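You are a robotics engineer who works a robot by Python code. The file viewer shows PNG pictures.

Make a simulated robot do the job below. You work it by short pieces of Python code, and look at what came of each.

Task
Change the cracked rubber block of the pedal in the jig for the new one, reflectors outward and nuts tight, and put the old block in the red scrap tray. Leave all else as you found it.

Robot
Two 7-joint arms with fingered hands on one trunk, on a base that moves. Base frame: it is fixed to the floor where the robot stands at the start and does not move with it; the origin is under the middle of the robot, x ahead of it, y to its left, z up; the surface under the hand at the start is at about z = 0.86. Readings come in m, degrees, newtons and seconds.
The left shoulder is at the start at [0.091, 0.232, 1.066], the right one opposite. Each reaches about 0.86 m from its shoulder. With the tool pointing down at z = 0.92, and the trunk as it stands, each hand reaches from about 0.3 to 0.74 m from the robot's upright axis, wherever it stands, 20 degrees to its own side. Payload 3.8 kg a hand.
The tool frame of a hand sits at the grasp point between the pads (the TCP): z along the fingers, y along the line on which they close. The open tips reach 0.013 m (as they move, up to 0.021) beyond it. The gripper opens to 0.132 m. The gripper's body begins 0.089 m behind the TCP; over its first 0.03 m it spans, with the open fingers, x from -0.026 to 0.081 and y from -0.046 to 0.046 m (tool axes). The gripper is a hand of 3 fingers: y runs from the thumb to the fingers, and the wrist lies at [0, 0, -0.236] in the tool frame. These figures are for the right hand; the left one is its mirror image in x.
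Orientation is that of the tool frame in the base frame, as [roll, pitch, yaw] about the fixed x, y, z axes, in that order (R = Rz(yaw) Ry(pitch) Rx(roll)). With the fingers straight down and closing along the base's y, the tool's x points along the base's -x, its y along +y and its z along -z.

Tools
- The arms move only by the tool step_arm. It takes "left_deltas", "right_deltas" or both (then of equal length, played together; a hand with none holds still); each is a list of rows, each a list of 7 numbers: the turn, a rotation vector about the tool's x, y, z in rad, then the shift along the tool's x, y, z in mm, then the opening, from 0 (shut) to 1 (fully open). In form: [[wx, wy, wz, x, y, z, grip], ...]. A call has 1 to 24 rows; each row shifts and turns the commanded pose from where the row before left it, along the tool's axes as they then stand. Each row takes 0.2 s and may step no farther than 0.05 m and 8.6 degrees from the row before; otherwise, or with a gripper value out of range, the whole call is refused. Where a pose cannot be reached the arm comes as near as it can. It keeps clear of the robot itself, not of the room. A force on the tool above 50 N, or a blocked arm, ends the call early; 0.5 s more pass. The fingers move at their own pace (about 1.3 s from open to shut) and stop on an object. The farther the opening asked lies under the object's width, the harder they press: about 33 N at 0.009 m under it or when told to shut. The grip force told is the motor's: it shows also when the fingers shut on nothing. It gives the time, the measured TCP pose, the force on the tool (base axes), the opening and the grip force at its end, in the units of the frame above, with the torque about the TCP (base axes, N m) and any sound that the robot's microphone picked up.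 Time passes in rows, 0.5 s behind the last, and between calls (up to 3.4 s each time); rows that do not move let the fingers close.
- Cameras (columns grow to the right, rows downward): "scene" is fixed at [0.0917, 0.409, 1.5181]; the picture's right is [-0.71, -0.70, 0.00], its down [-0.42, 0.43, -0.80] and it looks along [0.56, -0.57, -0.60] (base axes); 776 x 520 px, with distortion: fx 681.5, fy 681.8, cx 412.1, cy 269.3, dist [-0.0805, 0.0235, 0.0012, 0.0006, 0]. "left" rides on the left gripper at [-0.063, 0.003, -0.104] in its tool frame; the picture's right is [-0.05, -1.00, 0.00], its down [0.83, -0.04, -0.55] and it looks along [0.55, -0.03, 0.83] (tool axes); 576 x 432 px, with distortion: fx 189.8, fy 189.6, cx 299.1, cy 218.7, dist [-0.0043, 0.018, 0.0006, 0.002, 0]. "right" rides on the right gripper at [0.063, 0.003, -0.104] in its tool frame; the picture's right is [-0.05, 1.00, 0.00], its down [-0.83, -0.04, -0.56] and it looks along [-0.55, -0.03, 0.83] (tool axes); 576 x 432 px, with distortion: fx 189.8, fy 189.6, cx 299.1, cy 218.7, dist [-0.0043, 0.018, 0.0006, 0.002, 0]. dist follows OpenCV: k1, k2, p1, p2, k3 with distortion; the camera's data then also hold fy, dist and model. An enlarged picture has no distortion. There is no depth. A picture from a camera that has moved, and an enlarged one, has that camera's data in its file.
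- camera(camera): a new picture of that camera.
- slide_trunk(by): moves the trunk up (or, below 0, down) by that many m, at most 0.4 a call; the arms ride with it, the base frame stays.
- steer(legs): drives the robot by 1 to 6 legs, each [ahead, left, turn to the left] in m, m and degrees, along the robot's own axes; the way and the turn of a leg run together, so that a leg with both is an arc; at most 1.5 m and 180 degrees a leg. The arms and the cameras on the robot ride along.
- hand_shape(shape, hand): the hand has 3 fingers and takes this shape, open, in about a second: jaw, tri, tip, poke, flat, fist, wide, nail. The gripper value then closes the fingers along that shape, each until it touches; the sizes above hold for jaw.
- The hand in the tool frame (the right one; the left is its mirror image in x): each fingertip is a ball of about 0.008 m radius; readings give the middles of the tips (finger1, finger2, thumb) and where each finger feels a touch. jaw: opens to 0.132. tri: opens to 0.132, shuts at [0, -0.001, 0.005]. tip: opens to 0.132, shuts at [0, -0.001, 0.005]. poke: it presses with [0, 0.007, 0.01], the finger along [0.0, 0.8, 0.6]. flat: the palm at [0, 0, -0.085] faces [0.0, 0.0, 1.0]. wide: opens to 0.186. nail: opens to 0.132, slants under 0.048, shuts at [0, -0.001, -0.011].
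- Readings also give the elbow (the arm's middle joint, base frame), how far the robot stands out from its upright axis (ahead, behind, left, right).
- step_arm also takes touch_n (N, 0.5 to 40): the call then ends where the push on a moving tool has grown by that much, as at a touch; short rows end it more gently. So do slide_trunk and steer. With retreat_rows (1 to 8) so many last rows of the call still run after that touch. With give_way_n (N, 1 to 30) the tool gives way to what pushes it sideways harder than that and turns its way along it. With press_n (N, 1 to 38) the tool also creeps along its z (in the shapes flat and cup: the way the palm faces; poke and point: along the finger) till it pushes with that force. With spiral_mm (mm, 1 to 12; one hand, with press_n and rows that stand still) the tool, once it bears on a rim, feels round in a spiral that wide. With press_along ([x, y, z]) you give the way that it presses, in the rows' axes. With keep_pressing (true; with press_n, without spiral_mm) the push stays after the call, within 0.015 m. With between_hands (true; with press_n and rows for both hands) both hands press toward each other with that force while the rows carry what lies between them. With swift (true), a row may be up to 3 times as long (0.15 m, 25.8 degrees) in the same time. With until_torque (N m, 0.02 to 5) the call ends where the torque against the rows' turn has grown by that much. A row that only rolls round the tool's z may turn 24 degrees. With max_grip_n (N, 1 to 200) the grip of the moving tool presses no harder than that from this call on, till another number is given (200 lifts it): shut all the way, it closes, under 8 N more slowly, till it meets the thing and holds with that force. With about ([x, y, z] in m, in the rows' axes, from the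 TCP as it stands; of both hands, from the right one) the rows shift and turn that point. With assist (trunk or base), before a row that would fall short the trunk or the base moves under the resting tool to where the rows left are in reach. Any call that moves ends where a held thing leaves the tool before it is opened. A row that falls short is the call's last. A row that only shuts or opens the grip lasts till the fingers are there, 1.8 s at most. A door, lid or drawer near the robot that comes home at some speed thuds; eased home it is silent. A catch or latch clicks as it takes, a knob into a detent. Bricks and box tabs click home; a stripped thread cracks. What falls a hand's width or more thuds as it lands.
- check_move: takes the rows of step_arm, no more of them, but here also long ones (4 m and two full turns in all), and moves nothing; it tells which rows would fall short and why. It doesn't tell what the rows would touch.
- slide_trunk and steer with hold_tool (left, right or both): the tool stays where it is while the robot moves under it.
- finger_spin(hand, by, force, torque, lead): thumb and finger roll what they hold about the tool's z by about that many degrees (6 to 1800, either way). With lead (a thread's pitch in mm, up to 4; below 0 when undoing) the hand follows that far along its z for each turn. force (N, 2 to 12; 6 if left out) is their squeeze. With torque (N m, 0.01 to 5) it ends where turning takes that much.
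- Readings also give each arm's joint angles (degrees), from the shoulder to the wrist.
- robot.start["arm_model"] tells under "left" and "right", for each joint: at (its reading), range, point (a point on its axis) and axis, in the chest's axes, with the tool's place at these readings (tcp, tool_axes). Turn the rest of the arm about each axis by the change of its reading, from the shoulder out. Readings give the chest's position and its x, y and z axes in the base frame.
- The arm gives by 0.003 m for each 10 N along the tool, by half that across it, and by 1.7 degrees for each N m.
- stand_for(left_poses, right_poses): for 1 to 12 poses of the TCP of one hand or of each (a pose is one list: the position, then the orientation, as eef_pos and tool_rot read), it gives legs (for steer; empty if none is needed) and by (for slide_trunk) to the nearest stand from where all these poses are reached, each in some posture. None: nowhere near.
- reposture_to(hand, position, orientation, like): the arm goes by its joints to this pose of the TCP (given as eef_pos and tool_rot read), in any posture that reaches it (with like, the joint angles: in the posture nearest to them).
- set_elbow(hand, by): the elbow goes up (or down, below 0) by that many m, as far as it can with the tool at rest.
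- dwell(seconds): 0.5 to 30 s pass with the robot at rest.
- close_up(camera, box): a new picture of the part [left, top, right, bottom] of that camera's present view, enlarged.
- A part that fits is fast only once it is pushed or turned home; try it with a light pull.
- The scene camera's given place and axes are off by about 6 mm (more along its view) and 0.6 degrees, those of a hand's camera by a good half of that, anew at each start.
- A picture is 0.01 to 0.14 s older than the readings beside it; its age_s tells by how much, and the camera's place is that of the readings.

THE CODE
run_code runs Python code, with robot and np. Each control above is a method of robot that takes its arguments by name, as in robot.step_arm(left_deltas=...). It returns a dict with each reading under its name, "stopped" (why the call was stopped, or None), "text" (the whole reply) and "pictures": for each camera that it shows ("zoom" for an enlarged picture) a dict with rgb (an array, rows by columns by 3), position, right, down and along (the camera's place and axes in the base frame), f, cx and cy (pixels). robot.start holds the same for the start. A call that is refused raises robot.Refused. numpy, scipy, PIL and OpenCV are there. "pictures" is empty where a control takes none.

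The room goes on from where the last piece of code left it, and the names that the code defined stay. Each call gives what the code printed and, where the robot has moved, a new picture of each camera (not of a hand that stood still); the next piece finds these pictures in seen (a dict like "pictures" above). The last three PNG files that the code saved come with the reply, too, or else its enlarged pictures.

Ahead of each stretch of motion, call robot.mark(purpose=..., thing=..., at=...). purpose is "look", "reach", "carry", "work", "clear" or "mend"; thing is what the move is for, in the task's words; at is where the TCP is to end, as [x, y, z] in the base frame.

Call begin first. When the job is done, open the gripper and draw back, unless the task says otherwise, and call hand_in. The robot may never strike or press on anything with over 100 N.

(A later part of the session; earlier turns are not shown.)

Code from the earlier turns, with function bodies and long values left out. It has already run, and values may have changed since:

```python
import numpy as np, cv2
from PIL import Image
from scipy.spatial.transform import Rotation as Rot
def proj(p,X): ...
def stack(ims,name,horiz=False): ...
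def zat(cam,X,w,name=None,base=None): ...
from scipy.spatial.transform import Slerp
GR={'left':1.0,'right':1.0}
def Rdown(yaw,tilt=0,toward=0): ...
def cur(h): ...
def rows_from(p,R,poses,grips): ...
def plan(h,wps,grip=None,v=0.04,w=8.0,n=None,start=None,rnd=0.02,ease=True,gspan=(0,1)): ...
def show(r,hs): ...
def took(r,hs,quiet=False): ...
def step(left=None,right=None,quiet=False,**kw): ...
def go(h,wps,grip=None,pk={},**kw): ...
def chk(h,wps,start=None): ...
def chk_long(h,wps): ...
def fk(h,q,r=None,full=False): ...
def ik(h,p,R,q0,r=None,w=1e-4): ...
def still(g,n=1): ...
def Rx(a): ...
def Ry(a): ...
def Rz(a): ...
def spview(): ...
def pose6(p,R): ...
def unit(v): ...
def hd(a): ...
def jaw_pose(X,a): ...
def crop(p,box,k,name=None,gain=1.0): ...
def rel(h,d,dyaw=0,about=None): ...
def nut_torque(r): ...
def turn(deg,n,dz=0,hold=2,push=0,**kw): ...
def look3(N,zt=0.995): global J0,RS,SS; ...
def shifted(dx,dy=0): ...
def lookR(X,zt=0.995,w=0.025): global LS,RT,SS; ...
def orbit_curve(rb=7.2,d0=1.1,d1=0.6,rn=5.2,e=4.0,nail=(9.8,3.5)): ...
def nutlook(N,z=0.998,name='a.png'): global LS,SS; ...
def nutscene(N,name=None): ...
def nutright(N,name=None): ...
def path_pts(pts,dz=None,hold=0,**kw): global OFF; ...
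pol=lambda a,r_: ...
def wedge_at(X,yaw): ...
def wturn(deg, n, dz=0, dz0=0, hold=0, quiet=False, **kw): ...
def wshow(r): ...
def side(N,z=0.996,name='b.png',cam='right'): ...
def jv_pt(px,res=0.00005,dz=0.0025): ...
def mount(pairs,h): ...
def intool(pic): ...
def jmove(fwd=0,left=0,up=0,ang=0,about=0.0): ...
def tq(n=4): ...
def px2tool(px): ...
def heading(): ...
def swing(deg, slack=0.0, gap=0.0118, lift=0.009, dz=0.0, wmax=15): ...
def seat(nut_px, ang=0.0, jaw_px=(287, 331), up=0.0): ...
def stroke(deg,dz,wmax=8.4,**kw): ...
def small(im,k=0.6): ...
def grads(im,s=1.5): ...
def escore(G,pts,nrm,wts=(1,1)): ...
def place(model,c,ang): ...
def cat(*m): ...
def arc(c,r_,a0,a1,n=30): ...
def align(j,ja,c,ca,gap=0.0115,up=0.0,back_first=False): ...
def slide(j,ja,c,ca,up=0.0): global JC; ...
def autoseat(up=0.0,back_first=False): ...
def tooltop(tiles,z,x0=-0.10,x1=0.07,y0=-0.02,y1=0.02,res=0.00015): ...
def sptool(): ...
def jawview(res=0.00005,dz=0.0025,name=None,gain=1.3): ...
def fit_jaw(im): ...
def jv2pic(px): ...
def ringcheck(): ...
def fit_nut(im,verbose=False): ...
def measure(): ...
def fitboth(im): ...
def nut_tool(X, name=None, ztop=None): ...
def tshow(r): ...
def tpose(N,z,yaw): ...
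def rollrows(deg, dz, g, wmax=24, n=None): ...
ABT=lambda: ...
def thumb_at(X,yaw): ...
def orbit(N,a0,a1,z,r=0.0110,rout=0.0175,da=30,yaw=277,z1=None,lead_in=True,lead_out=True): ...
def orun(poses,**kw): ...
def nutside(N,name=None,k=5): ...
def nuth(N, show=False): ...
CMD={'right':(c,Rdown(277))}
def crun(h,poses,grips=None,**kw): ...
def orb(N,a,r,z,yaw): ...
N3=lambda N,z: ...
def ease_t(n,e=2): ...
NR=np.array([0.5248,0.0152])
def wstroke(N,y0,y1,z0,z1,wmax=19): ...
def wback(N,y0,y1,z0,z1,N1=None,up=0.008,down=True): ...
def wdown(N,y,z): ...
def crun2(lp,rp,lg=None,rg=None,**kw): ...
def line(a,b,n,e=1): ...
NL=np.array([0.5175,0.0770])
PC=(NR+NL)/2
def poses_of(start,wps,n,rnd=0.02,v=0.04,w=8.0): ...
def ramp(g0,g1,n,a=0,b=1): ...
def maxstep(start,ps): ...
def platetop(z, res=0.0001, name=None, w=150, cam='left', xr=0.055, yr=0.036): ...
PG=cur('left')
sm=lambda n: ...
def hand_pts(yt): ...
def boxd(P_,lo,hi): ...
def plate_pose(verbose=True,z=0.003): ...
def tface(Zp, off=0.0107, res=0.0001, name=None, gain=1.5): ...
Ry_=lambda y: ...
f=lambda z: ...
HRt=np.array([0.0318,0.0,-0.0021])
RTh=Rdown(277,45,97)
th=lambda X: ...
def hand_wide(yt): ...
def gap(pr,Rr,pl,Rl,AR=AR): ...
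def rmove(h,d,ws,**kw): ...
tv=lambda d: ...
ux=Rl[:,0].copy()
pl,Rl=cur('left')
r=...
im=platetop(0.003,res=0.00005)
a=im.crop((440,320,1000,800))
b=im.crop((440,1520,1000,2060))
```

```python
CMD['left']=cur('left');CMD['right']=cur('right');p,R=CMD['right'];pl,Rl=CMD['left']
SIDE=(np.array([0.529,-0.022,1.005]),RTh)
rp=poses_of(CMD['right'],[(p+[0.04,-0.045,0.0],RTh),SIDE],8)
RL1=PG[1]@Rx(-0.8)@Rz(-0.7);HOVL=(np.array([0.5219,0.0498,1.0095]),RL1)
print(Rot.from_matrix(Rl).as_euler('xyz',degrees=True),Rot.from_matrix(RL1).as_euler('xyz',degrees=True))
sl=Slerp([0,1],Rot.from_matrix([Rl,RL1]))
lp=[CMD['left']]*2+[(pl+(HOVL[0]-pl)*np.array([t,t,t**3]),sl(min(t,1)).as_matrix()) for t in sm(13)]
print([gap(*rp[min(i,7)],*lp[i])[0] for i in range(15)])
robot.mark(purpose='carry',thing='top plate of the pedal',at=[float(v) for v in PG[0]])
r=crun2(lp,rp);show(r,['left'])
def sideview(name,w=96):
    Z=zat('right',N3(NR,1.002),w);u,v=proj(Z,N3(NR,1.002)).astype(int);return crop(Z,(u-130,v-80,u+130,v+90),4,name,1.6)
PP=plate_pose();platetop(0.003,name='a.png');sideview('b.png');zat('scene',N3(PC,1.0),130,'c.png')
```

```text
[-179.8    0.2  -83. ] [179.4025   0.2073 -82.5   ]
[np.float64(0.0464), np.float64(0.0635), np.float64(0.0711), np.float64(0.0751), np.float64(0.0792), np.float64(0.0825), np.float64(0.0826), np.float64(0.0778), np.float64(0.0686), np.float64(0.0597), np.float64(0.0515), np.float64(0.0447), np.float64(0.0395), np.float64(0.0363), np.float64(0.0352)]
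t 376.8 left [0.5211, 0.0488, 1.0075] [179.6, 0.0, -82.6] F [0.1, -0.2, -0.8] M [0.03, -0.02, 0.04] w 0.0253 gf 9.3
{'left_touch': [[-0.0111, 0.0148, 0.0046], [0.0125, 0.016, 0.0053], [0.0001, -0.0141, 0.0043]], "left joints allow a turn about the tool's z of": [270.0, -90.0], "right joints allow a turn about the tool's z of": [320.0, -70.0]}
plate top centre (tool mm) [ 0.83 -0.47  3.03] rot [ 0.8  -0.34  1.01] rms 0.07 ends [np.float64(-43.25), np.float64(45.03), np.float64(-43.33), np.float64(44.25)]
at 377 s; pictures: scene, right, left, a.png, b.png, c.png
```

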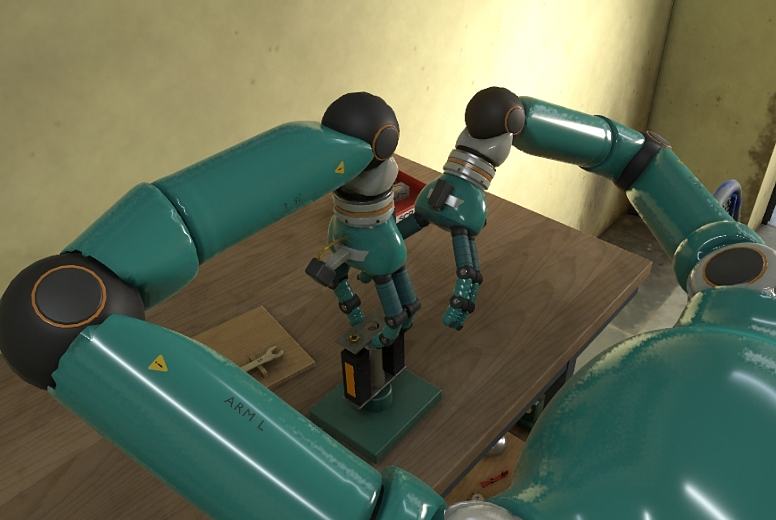

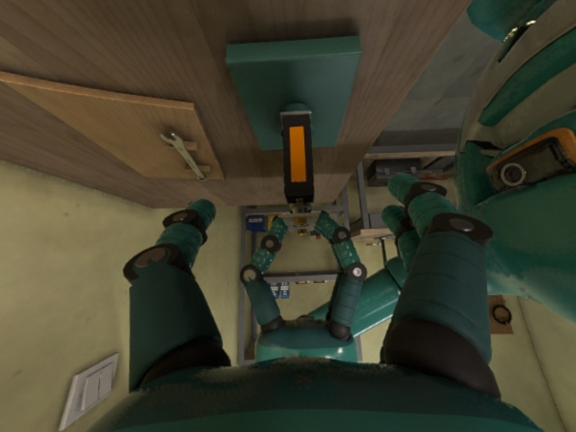

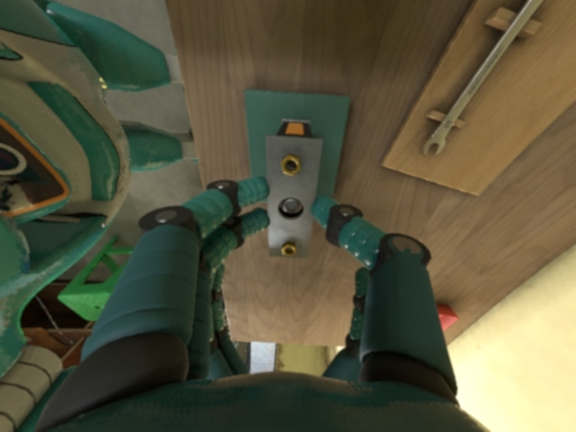

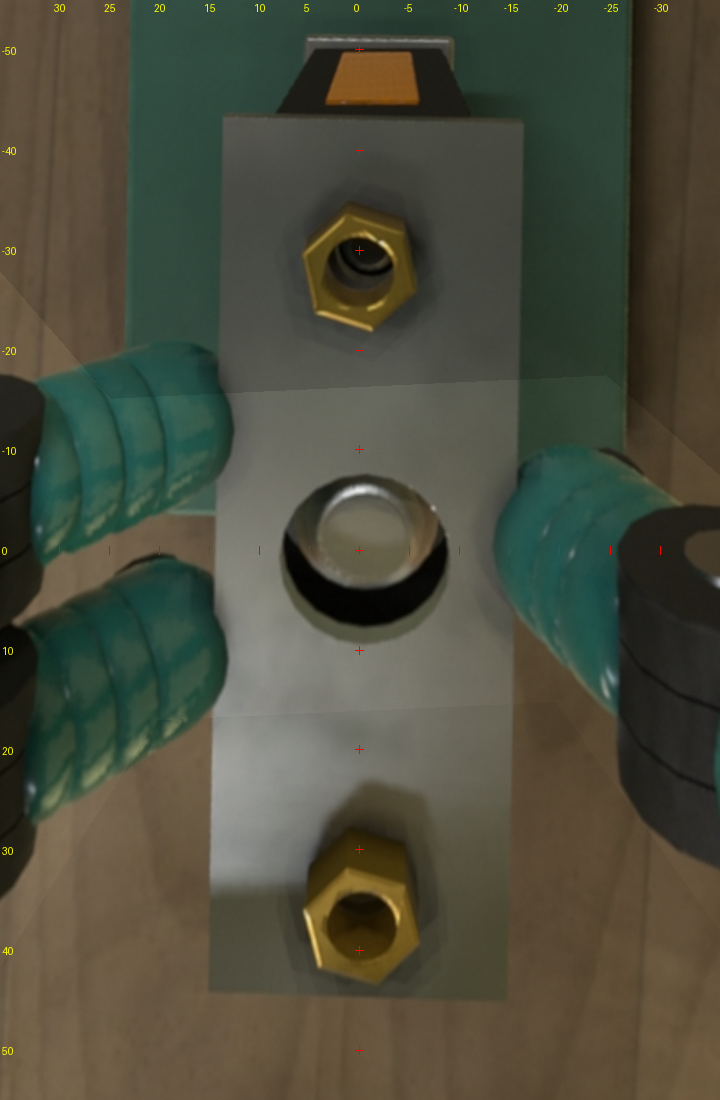

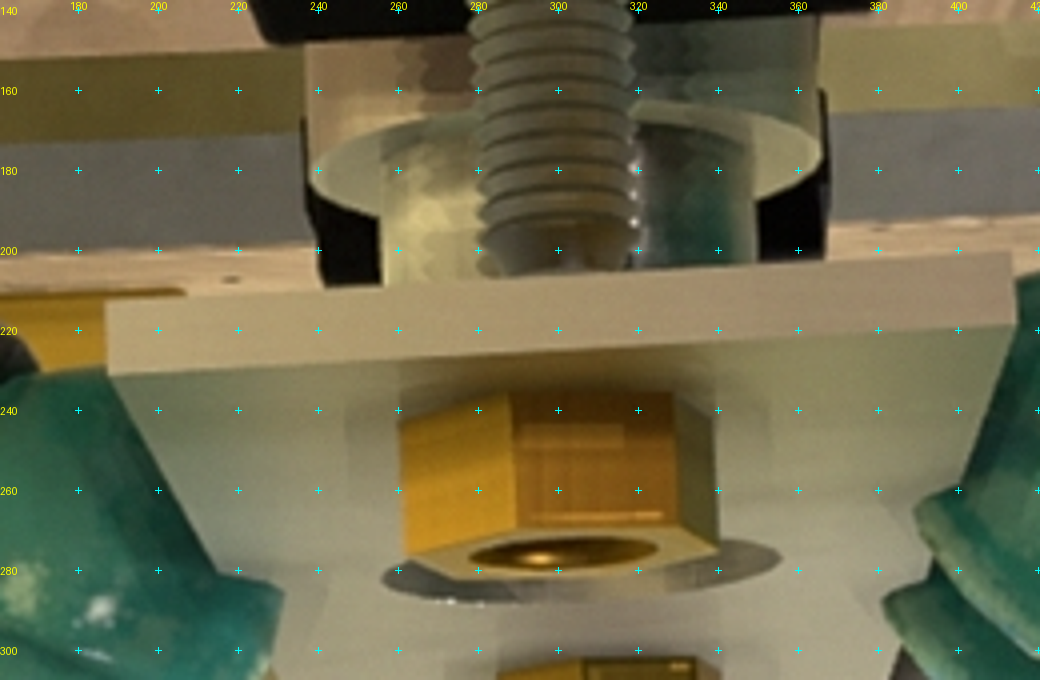

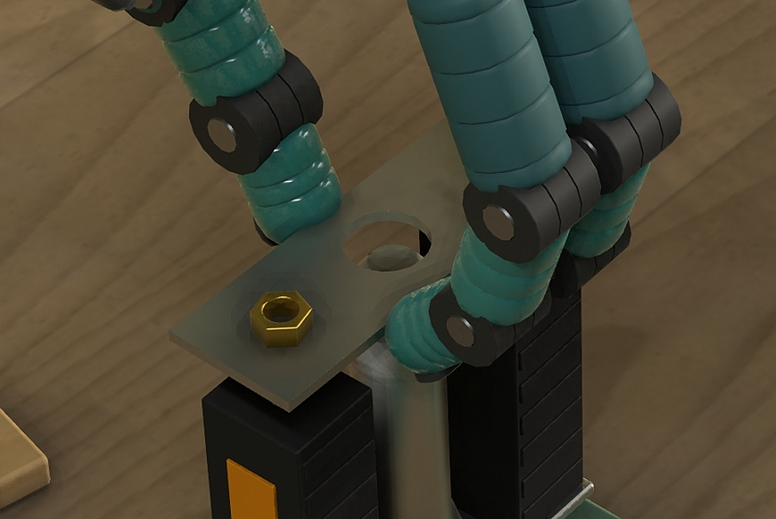

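```python
def lrow(dx=0,dy=0,dz=0,rz=0,rx=0,ry=0): return [float(np.radians(rx)),float(np.radians(ry)),float(np.radians(rz)),float(dx),float(dy),float(dz),GR['left']]
def look_plate():
    global PP
    PP=plate_pose();im=platetop(0.003,res=0.00005);f=lambda i:Image.eval(i,lambda v:min(255,int(v*1.6)))
    stack([f(im.crop(b)) for b in ((520,320,920,800),(480,880,960,1360),(520,1560,920,2040))],'a.png',True);sideview('b.png')
r=step(left=[lrow(-0.1,-0.35,0.6,0.65),lrow(dz=1.2),lrow(dz=1.0)],touch_n=2.5,quiet=True);show(r,['left']);look_plate()
```

```text
t 377.7 left [0.5227, 0.0485, 1.0057] [179.3, 0.4, -83.1] F [0.5, 0.1, -0.8] M [0.0, -0.01, -0.01] w 0.0253 gf 8.6
{'left_touch': [[-0.0114, 0.015, 0.0055], [0.0117, 0.0163, 0.0054], [-0.0003, -0.0142, 0.0044]], "left joints allow a turn about the tool's z of": [270.0, -90.0]}
plate top centre (tool mm) [ 0.82 -0.48  3.02] rot [ 0.81 -0.33  1.01] rms 0.07 ends [np.float64(-43.25), np.float64(45.05), np.float64(-43.35), np.float64(44.26)]
at 378 s; pictures: scene, a.png, b.png
```

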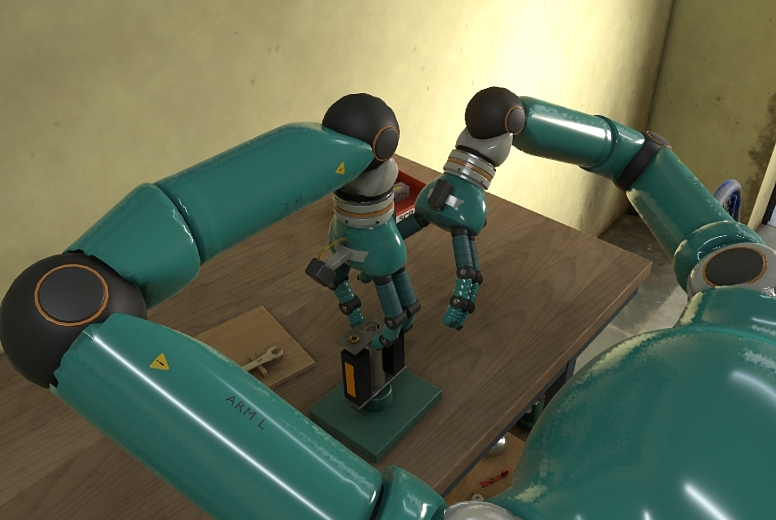

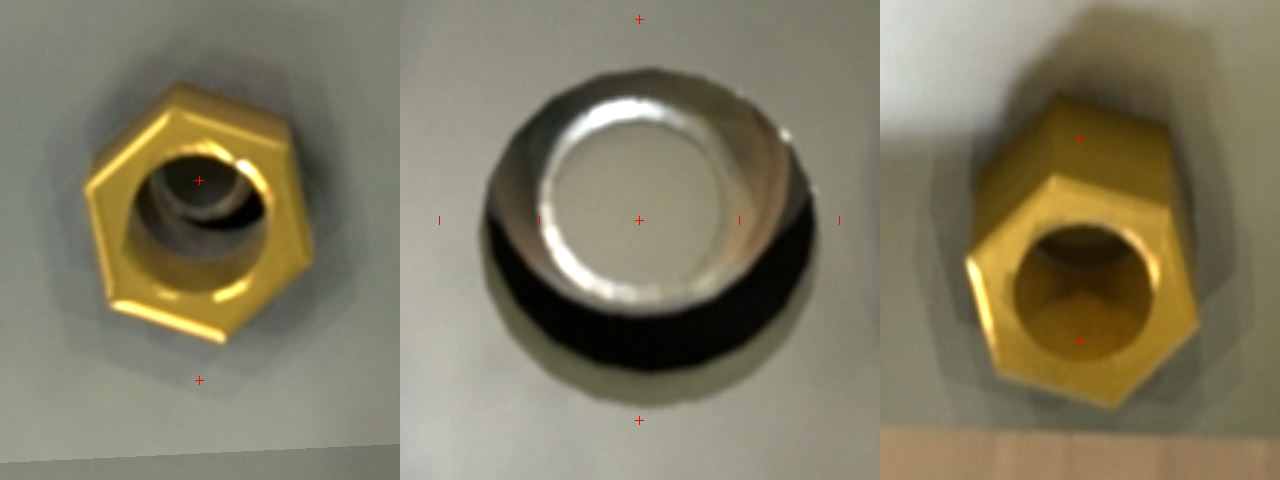

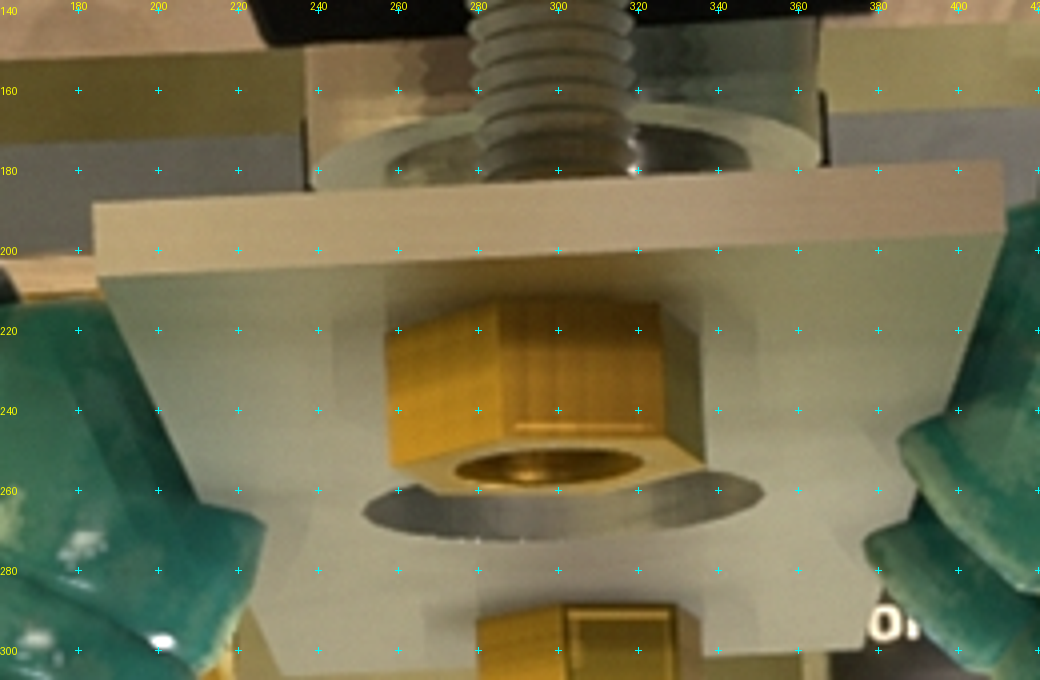

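```python
r=step(left=[lrow(-0.5,0.1,0,0.2),lrow(-0.45,0.1,0.1,0.2)],quiet=True);show(r,['left']);look_plate()
```

```text
t 378.3 left [0.5218, 0.0494, 1.0046] [179.3, 0.4, -83.6] F [0.6, 0.2, 0.3] M [-0.03, 0.03, 0.01] w 0.0253 gf 8.9
{'left_touch': [[-0.0109, 0.015, 0.0049], [0.0124, 0.0158, 0.0052], [-0.0003, -0.0144, 0.0036]], "left joints allow a turn about the tool's z of": [270.0, -90.0]}
plate top centre (tool mm) [ 0.87 -0.45  2.89] rot [0.74 0.39 1.05] rms 0.07 ends [np.float64(-43.28), np.float64(45.79), np.float64(-43.4), np.float64(45.02)]
at 378 s; pictures: scene, a.png, b.png
```

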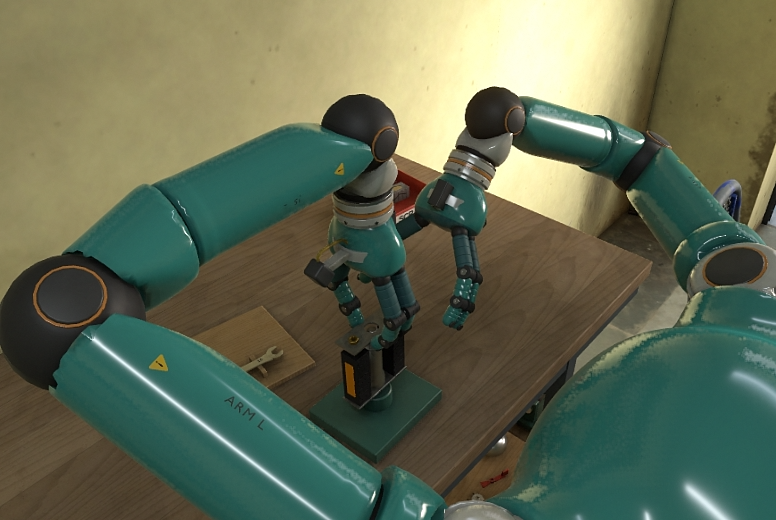

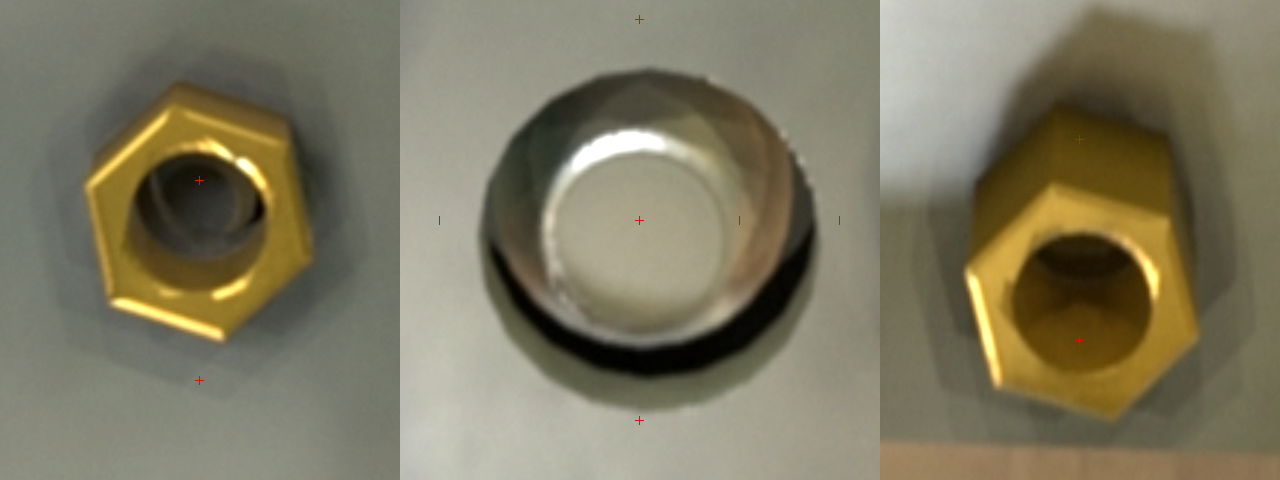

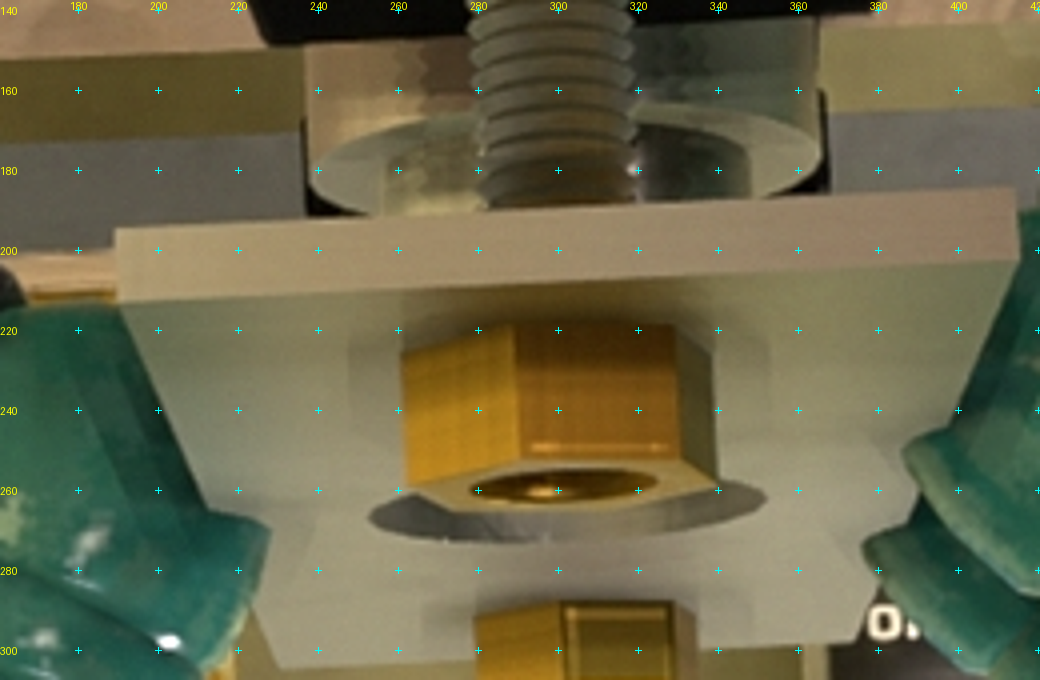

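```python
r=step(left=[lrow(0.15,0,0.7),lrow(0.05,0,0.9),lrow(0,0,0.8)],touch_n=2.5,quiet=True);show(r,['left']);look_plate()
```

```text
t 379.1 left [0.5218, 0.0495, 1.0042] [179.3, 0.4, -83.6] F [0.2, 0.4, 1.8] M [-0.01, 0.0, 0.0] w 0.0253 gf 9.2
{'left_touch': [[-0.0109, 0.0142, 0.005], [0.0125, 0.0161, 0.0056], [-0.0005, -0.0141, 0.0036]], "left joints allow a turn about the tool's z of": [270.0, -90.0]}
plate top centre (tool mm) [ 0.85 -0.42  2.5 ] rot [0.81 0.38 1.07] rms 0.07 ends [np.float64(-43.23), np.float64(46.18), np.float64(-43.35), np.float64(45.36)]
at 379 s; pictures: scene, a.png, b.png
```

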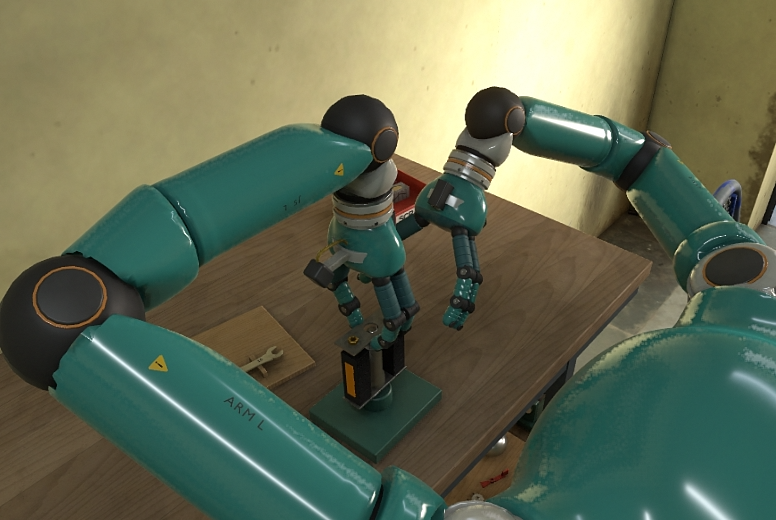

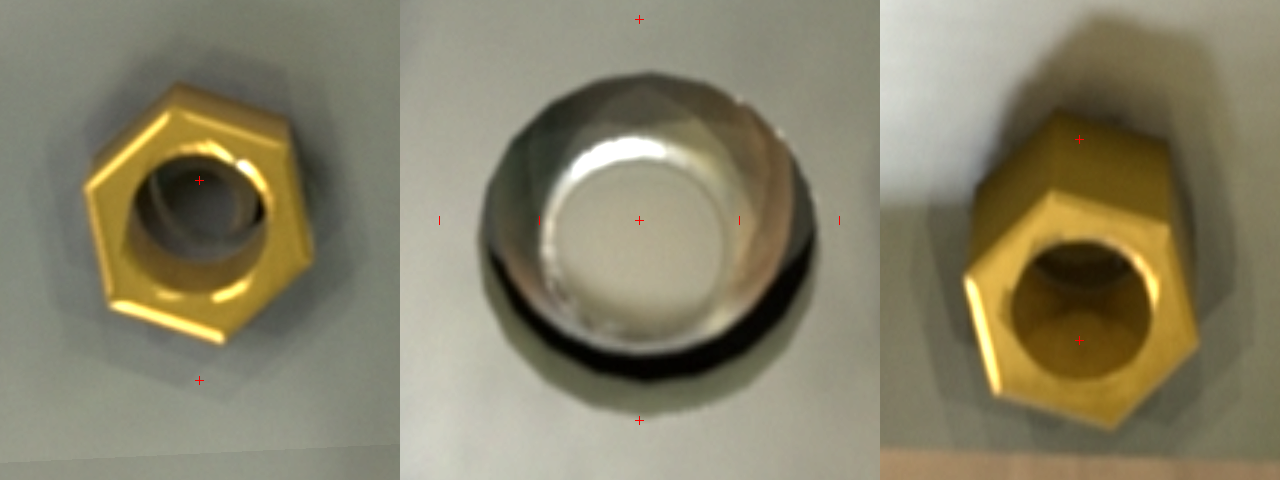

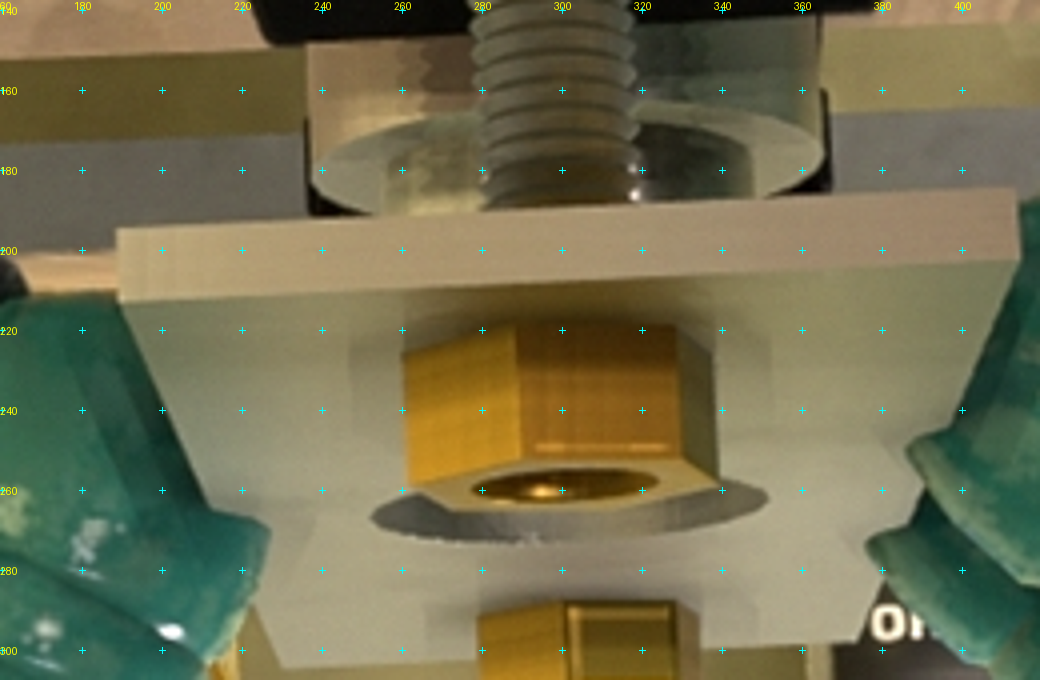

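```python
r=step(left=[lrow(0.3,0,0),lrow(0.3,0.05,0)],quiet=True);show(r,['left']);look_plate()
```

```text
t 379.6 left [0.5217, 0.0498, 1.0049] [179.3, 0.4, -83.6] F [-0.2, 0.5, 2.6] M [0.0, 0.01, 0.01] w 0.0253 gf 9.0
{'left_touch': [[-0.0111, 0.0149, 0.0054], [0.0121, 0.0155, 0.0051], [-0.0004, -0.0143, 0.0031]], "left joints allow a turn about the tool's z of": [270.0, -90.0]}
plate top centre (tool mm) [ 0.82 -0.42  2.19] rot [0.54 0.35 1.06] rms 0.07 ends [np.float64(-43.2), np.float64(46.38), np.float64(-43.31), np.float64(45.68)]
at 380 s; pictures: scene, a.png, b.png
```

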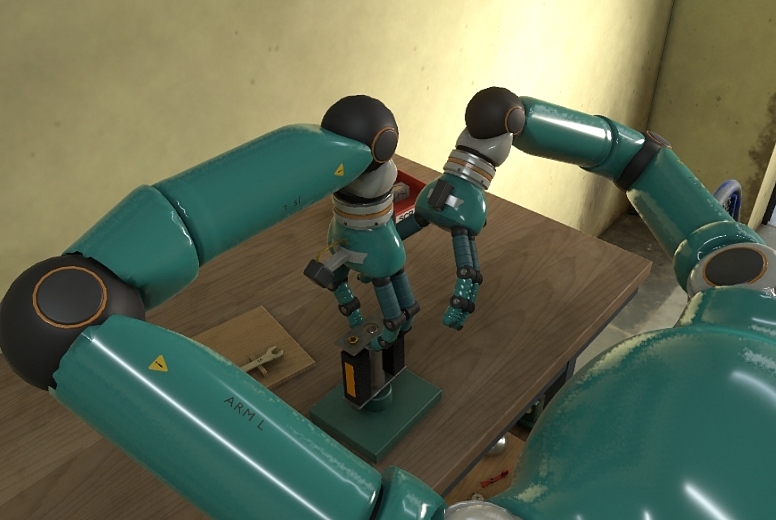

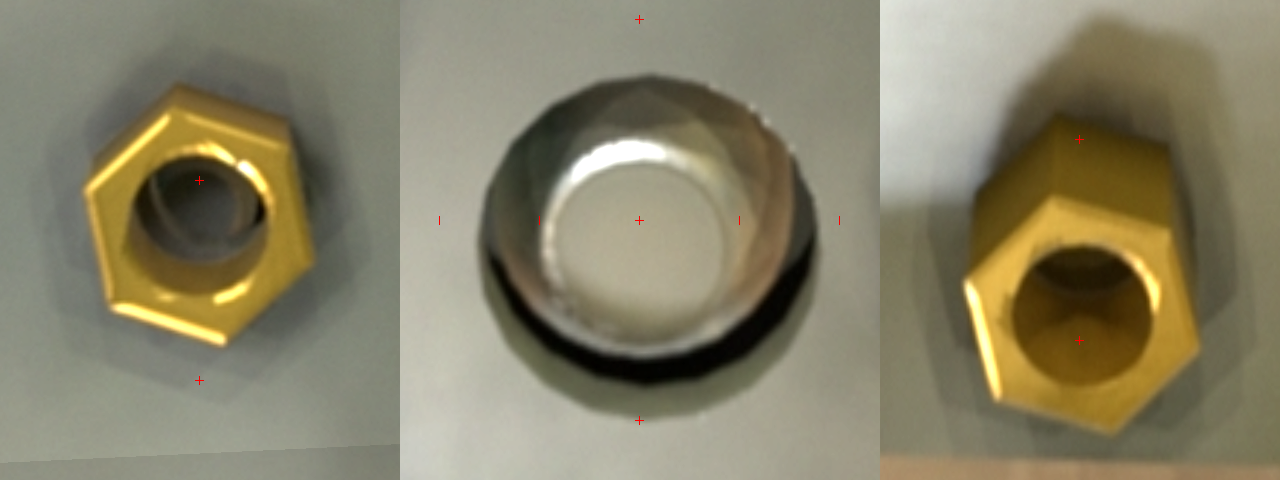

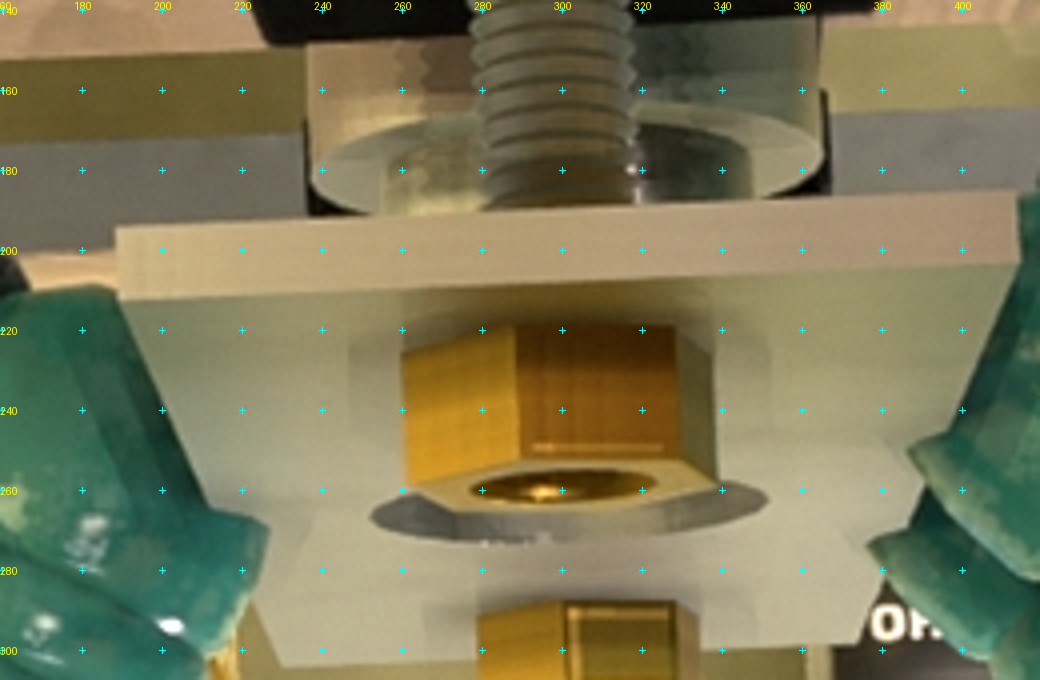

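```python
r=step(left=[lrow(0.35,0,-0.4),lrow(0.35,0.1,-0.1)],quiet=True);show(r,['left']);look_plate()
```

```text
t 380.4 left [0.5222, 0.0478, 1.0049] [179.3, 0.4, -83.6] F [-0.1, 0.2, 0.2] M [0.02, 0.01, 0.02] w 0.0253 gf 9.3
{'left_touch': [[-0.0106, 0.0159, 0.0048], [0.0116, 0.0161, 0.0046], [-0.0002, -0.0142, 0.0043]], "left joints allow a turn about the tool's z of": [270.0, -90.0]}
plate top centre (tool mm) [ 0.85 -0.47  2.99] rot [ 0.76 -0.49  0.9 ] rms 0.08 ends [np.float64(-43.27), np.float64(44.95), np.float64(-43.28), np.float64(44.23)]
at 380 s; pictures: scene, a.png, b.png
```

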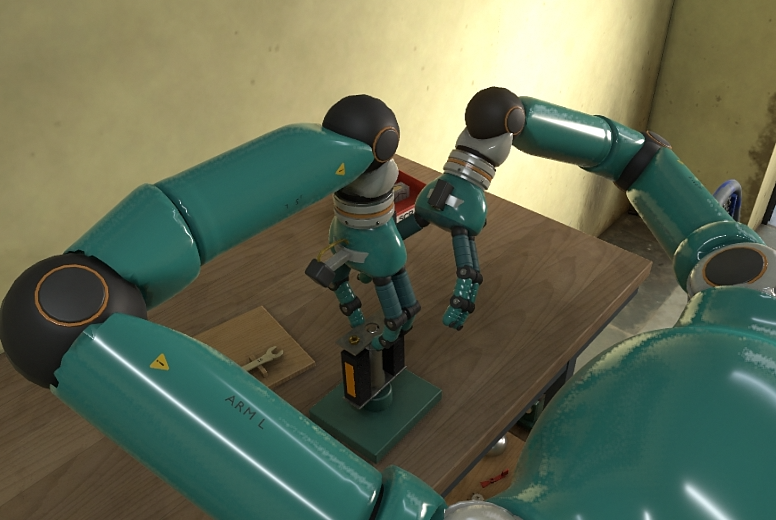

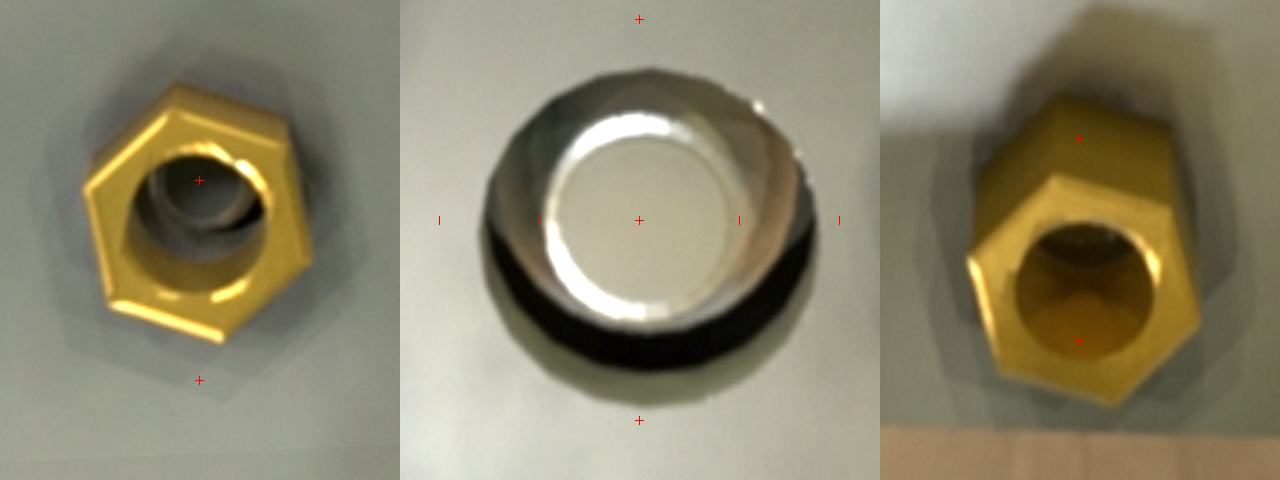

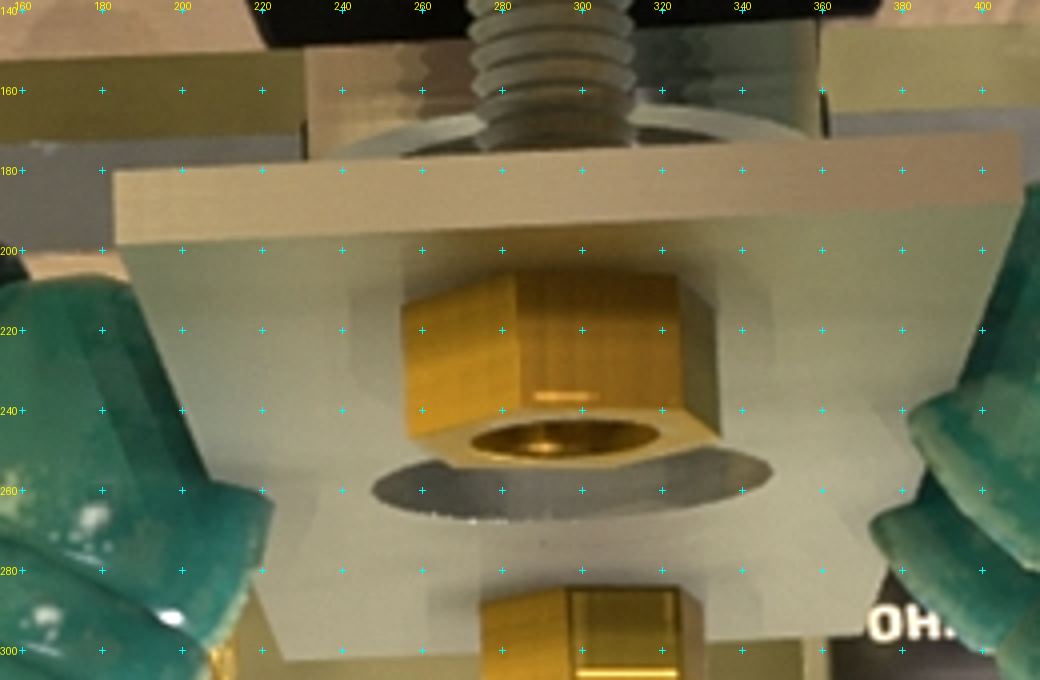

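```python
r=step(left=[lrow(-0.2,0,0.5),lrow(-0.1,0,0.6),lrow(0,0,0.5)],touch_n=2.5,quiet=True);show(r,['left']);look_plate()
```

```text
t 381.2 left [0.5217, 0.0484, 1.0032] [179.3, 0.4, -83.6] F [-0.4, 0.5, 0.1] M [0.01, -0.02, -0.02] w 0.0253 gf 8.8
{'left_touch': [[-0.0102, 0.016, 0.0044], [0.0122, 0.0162, 0.0052], [0.0002, -0.0142, 0.0044]], "left joints allow a turn about the tool's z of": [270.0, -90.0]}
plate top centre (tool mm) [ 0.58 -0.46  2.82] rot [ 0.82 -1.98  0.68] rms 0.05 ends [np.float64(-43.01), np.float64(43.65), np.float64(-43.41), np.float64(43.04)]
at 381 s; pictures: scene, a.png, b.png
```

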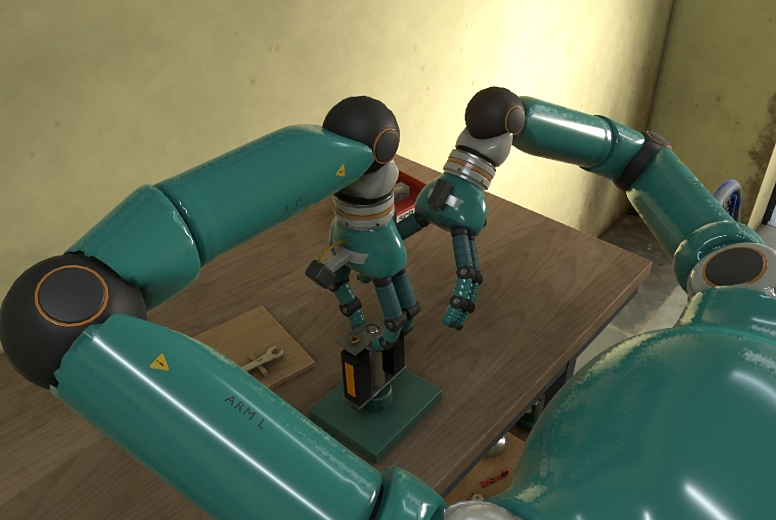

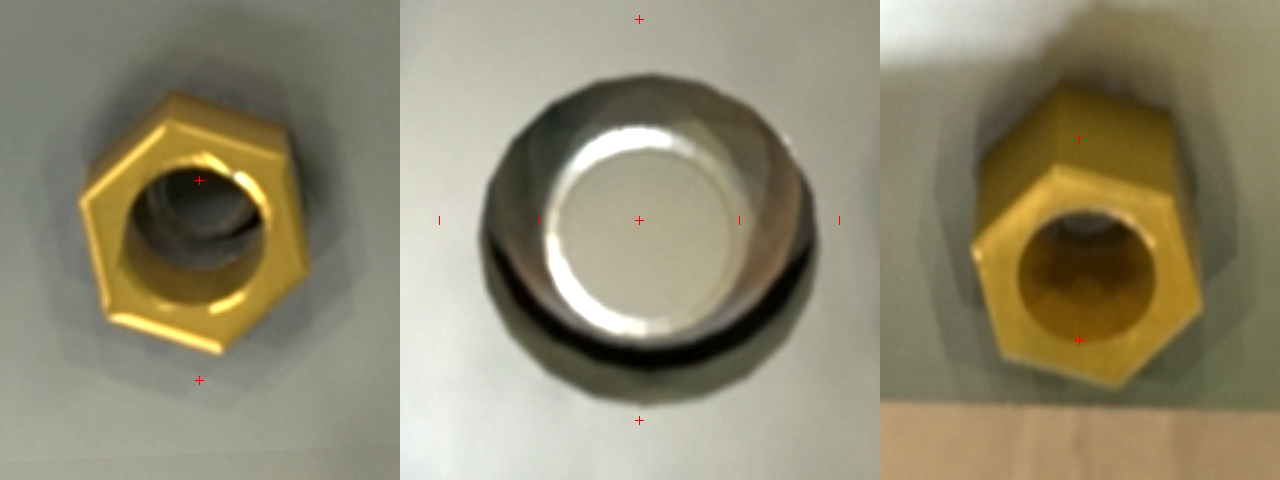

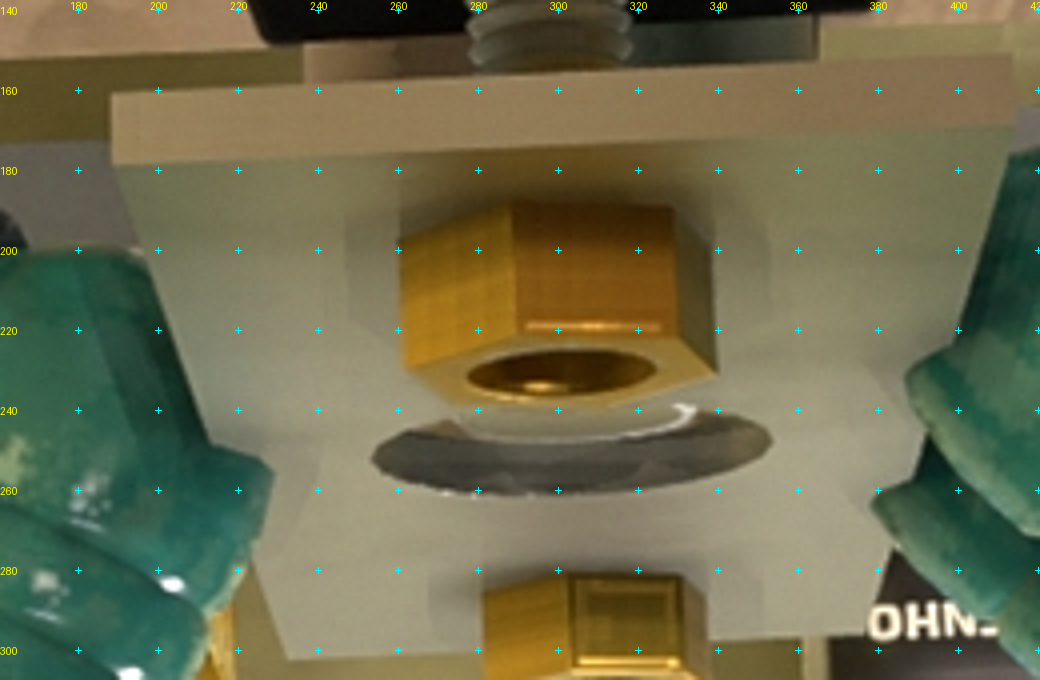

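```python
r=step(left=[lrow(0,0.05,0.3,-0.3),lrow(0,0.05,0.5,-0.25)],touch_n=2.5,quiet=True);show(r,['left']);look_plate();nutscene(NL,'c.png')
```

```text
t 381.9 left [0.5216, 0.0486, 1.0011] [179.4, 0.4, -83.1] F [0.4, -1.2, -0.7] M [-0.02, 0.03, 0.01] w 0.0253 gf 9.2
{'left_touch': [[-0.0104, 0.0151, 0.0048], [0.0117, 0.0164, 0.0041], [0.0003, -0.0134, 0.0041]], "left joints allow a turn about the tool's z of": [270.0, -90.0]}
plate top centre (tool mm) [ 1.11 -0.47  2.91] rot [0.73 0.04 1.06] rms 0.06 ends [np.float64(-42.95), np.float64(45.74), np.float64(-43.14), np.float64(44.96)]
at 382 s; pictures: scene, a.png, b.png, c.png
```

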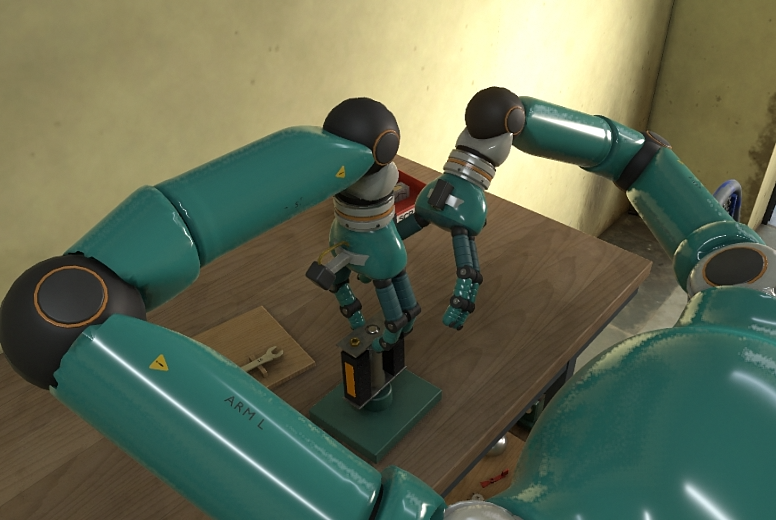

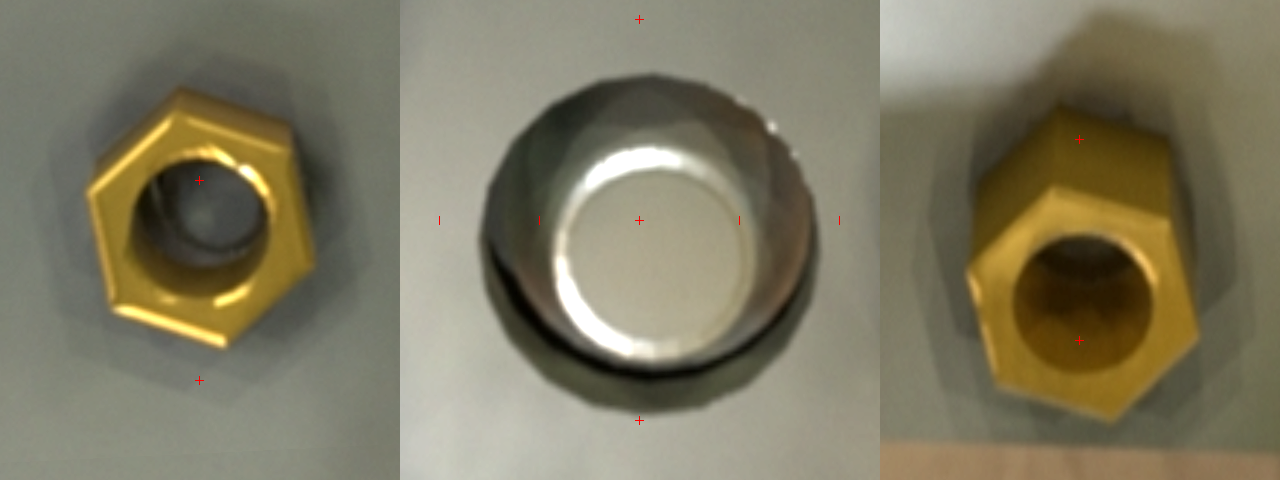

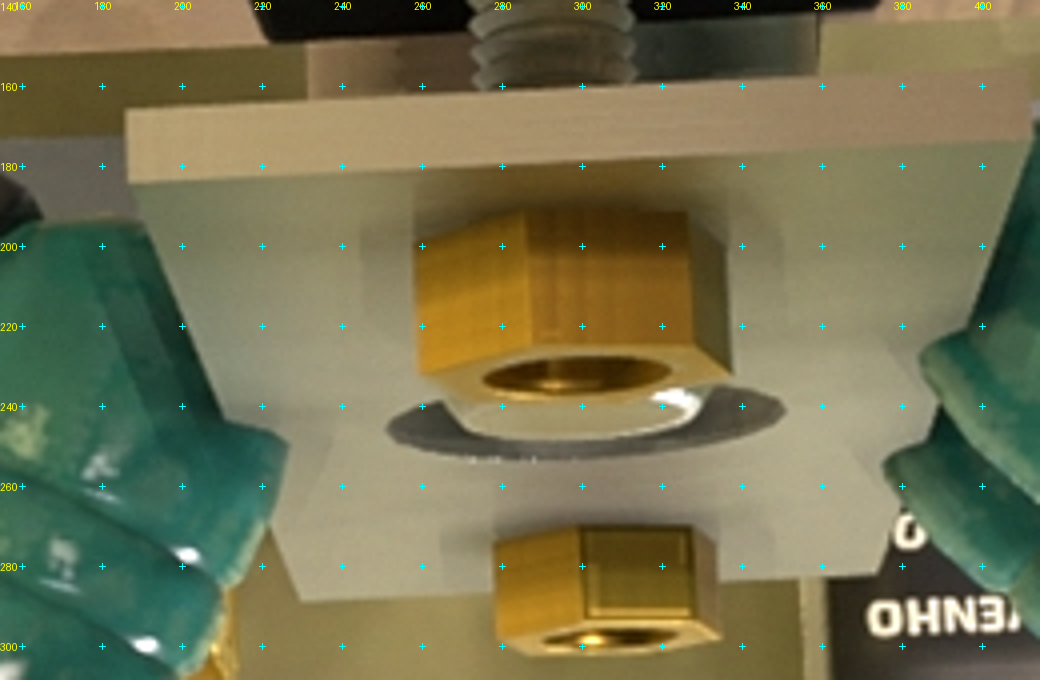

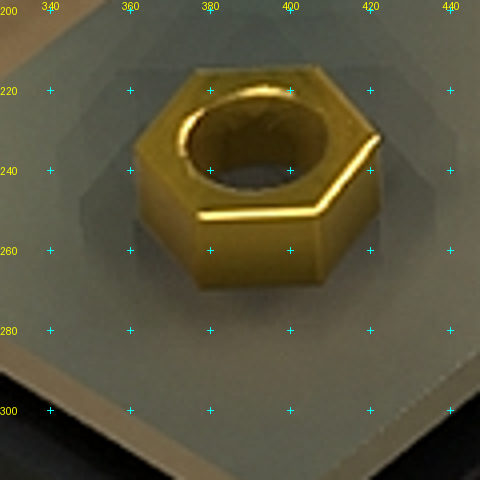

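```python
r=step(left=[lrow(0,0,0.6),lrow(0,0,0.9),lrow(0,0,1.0),lrow(0,0,1.0)],touch_n=2.5,quiet=True);show(r,['left']);look_plate()
```

```text
t 383.0 left [0.5208, 0.0491, 0.9997] [179.4, 0.4, -83.1] F [-0.2, -0.6, -0.3] M [0.01, -0.01, 0.01] w 0.0253 gf 8.8
{'left_touch': [[-0.0105, 0.0153, 0.0051], [0.0123, 0.0156, 0.0049], [0.0002, -0.0147, 0.0039]], "left joints allow a turn about the tool's z of": [270.0, -90.0]}
plate top centre (tool mm) [ 0.94 -0.47  2.95] rot [0.67 0.18 0.97] rms 0.06 ends [np.float64(-43.18), np.float64(45.59), np.float64(-43.29), np.float64(44.88)]
at 383 s; pictures: scene, left, a.png, b.png
```

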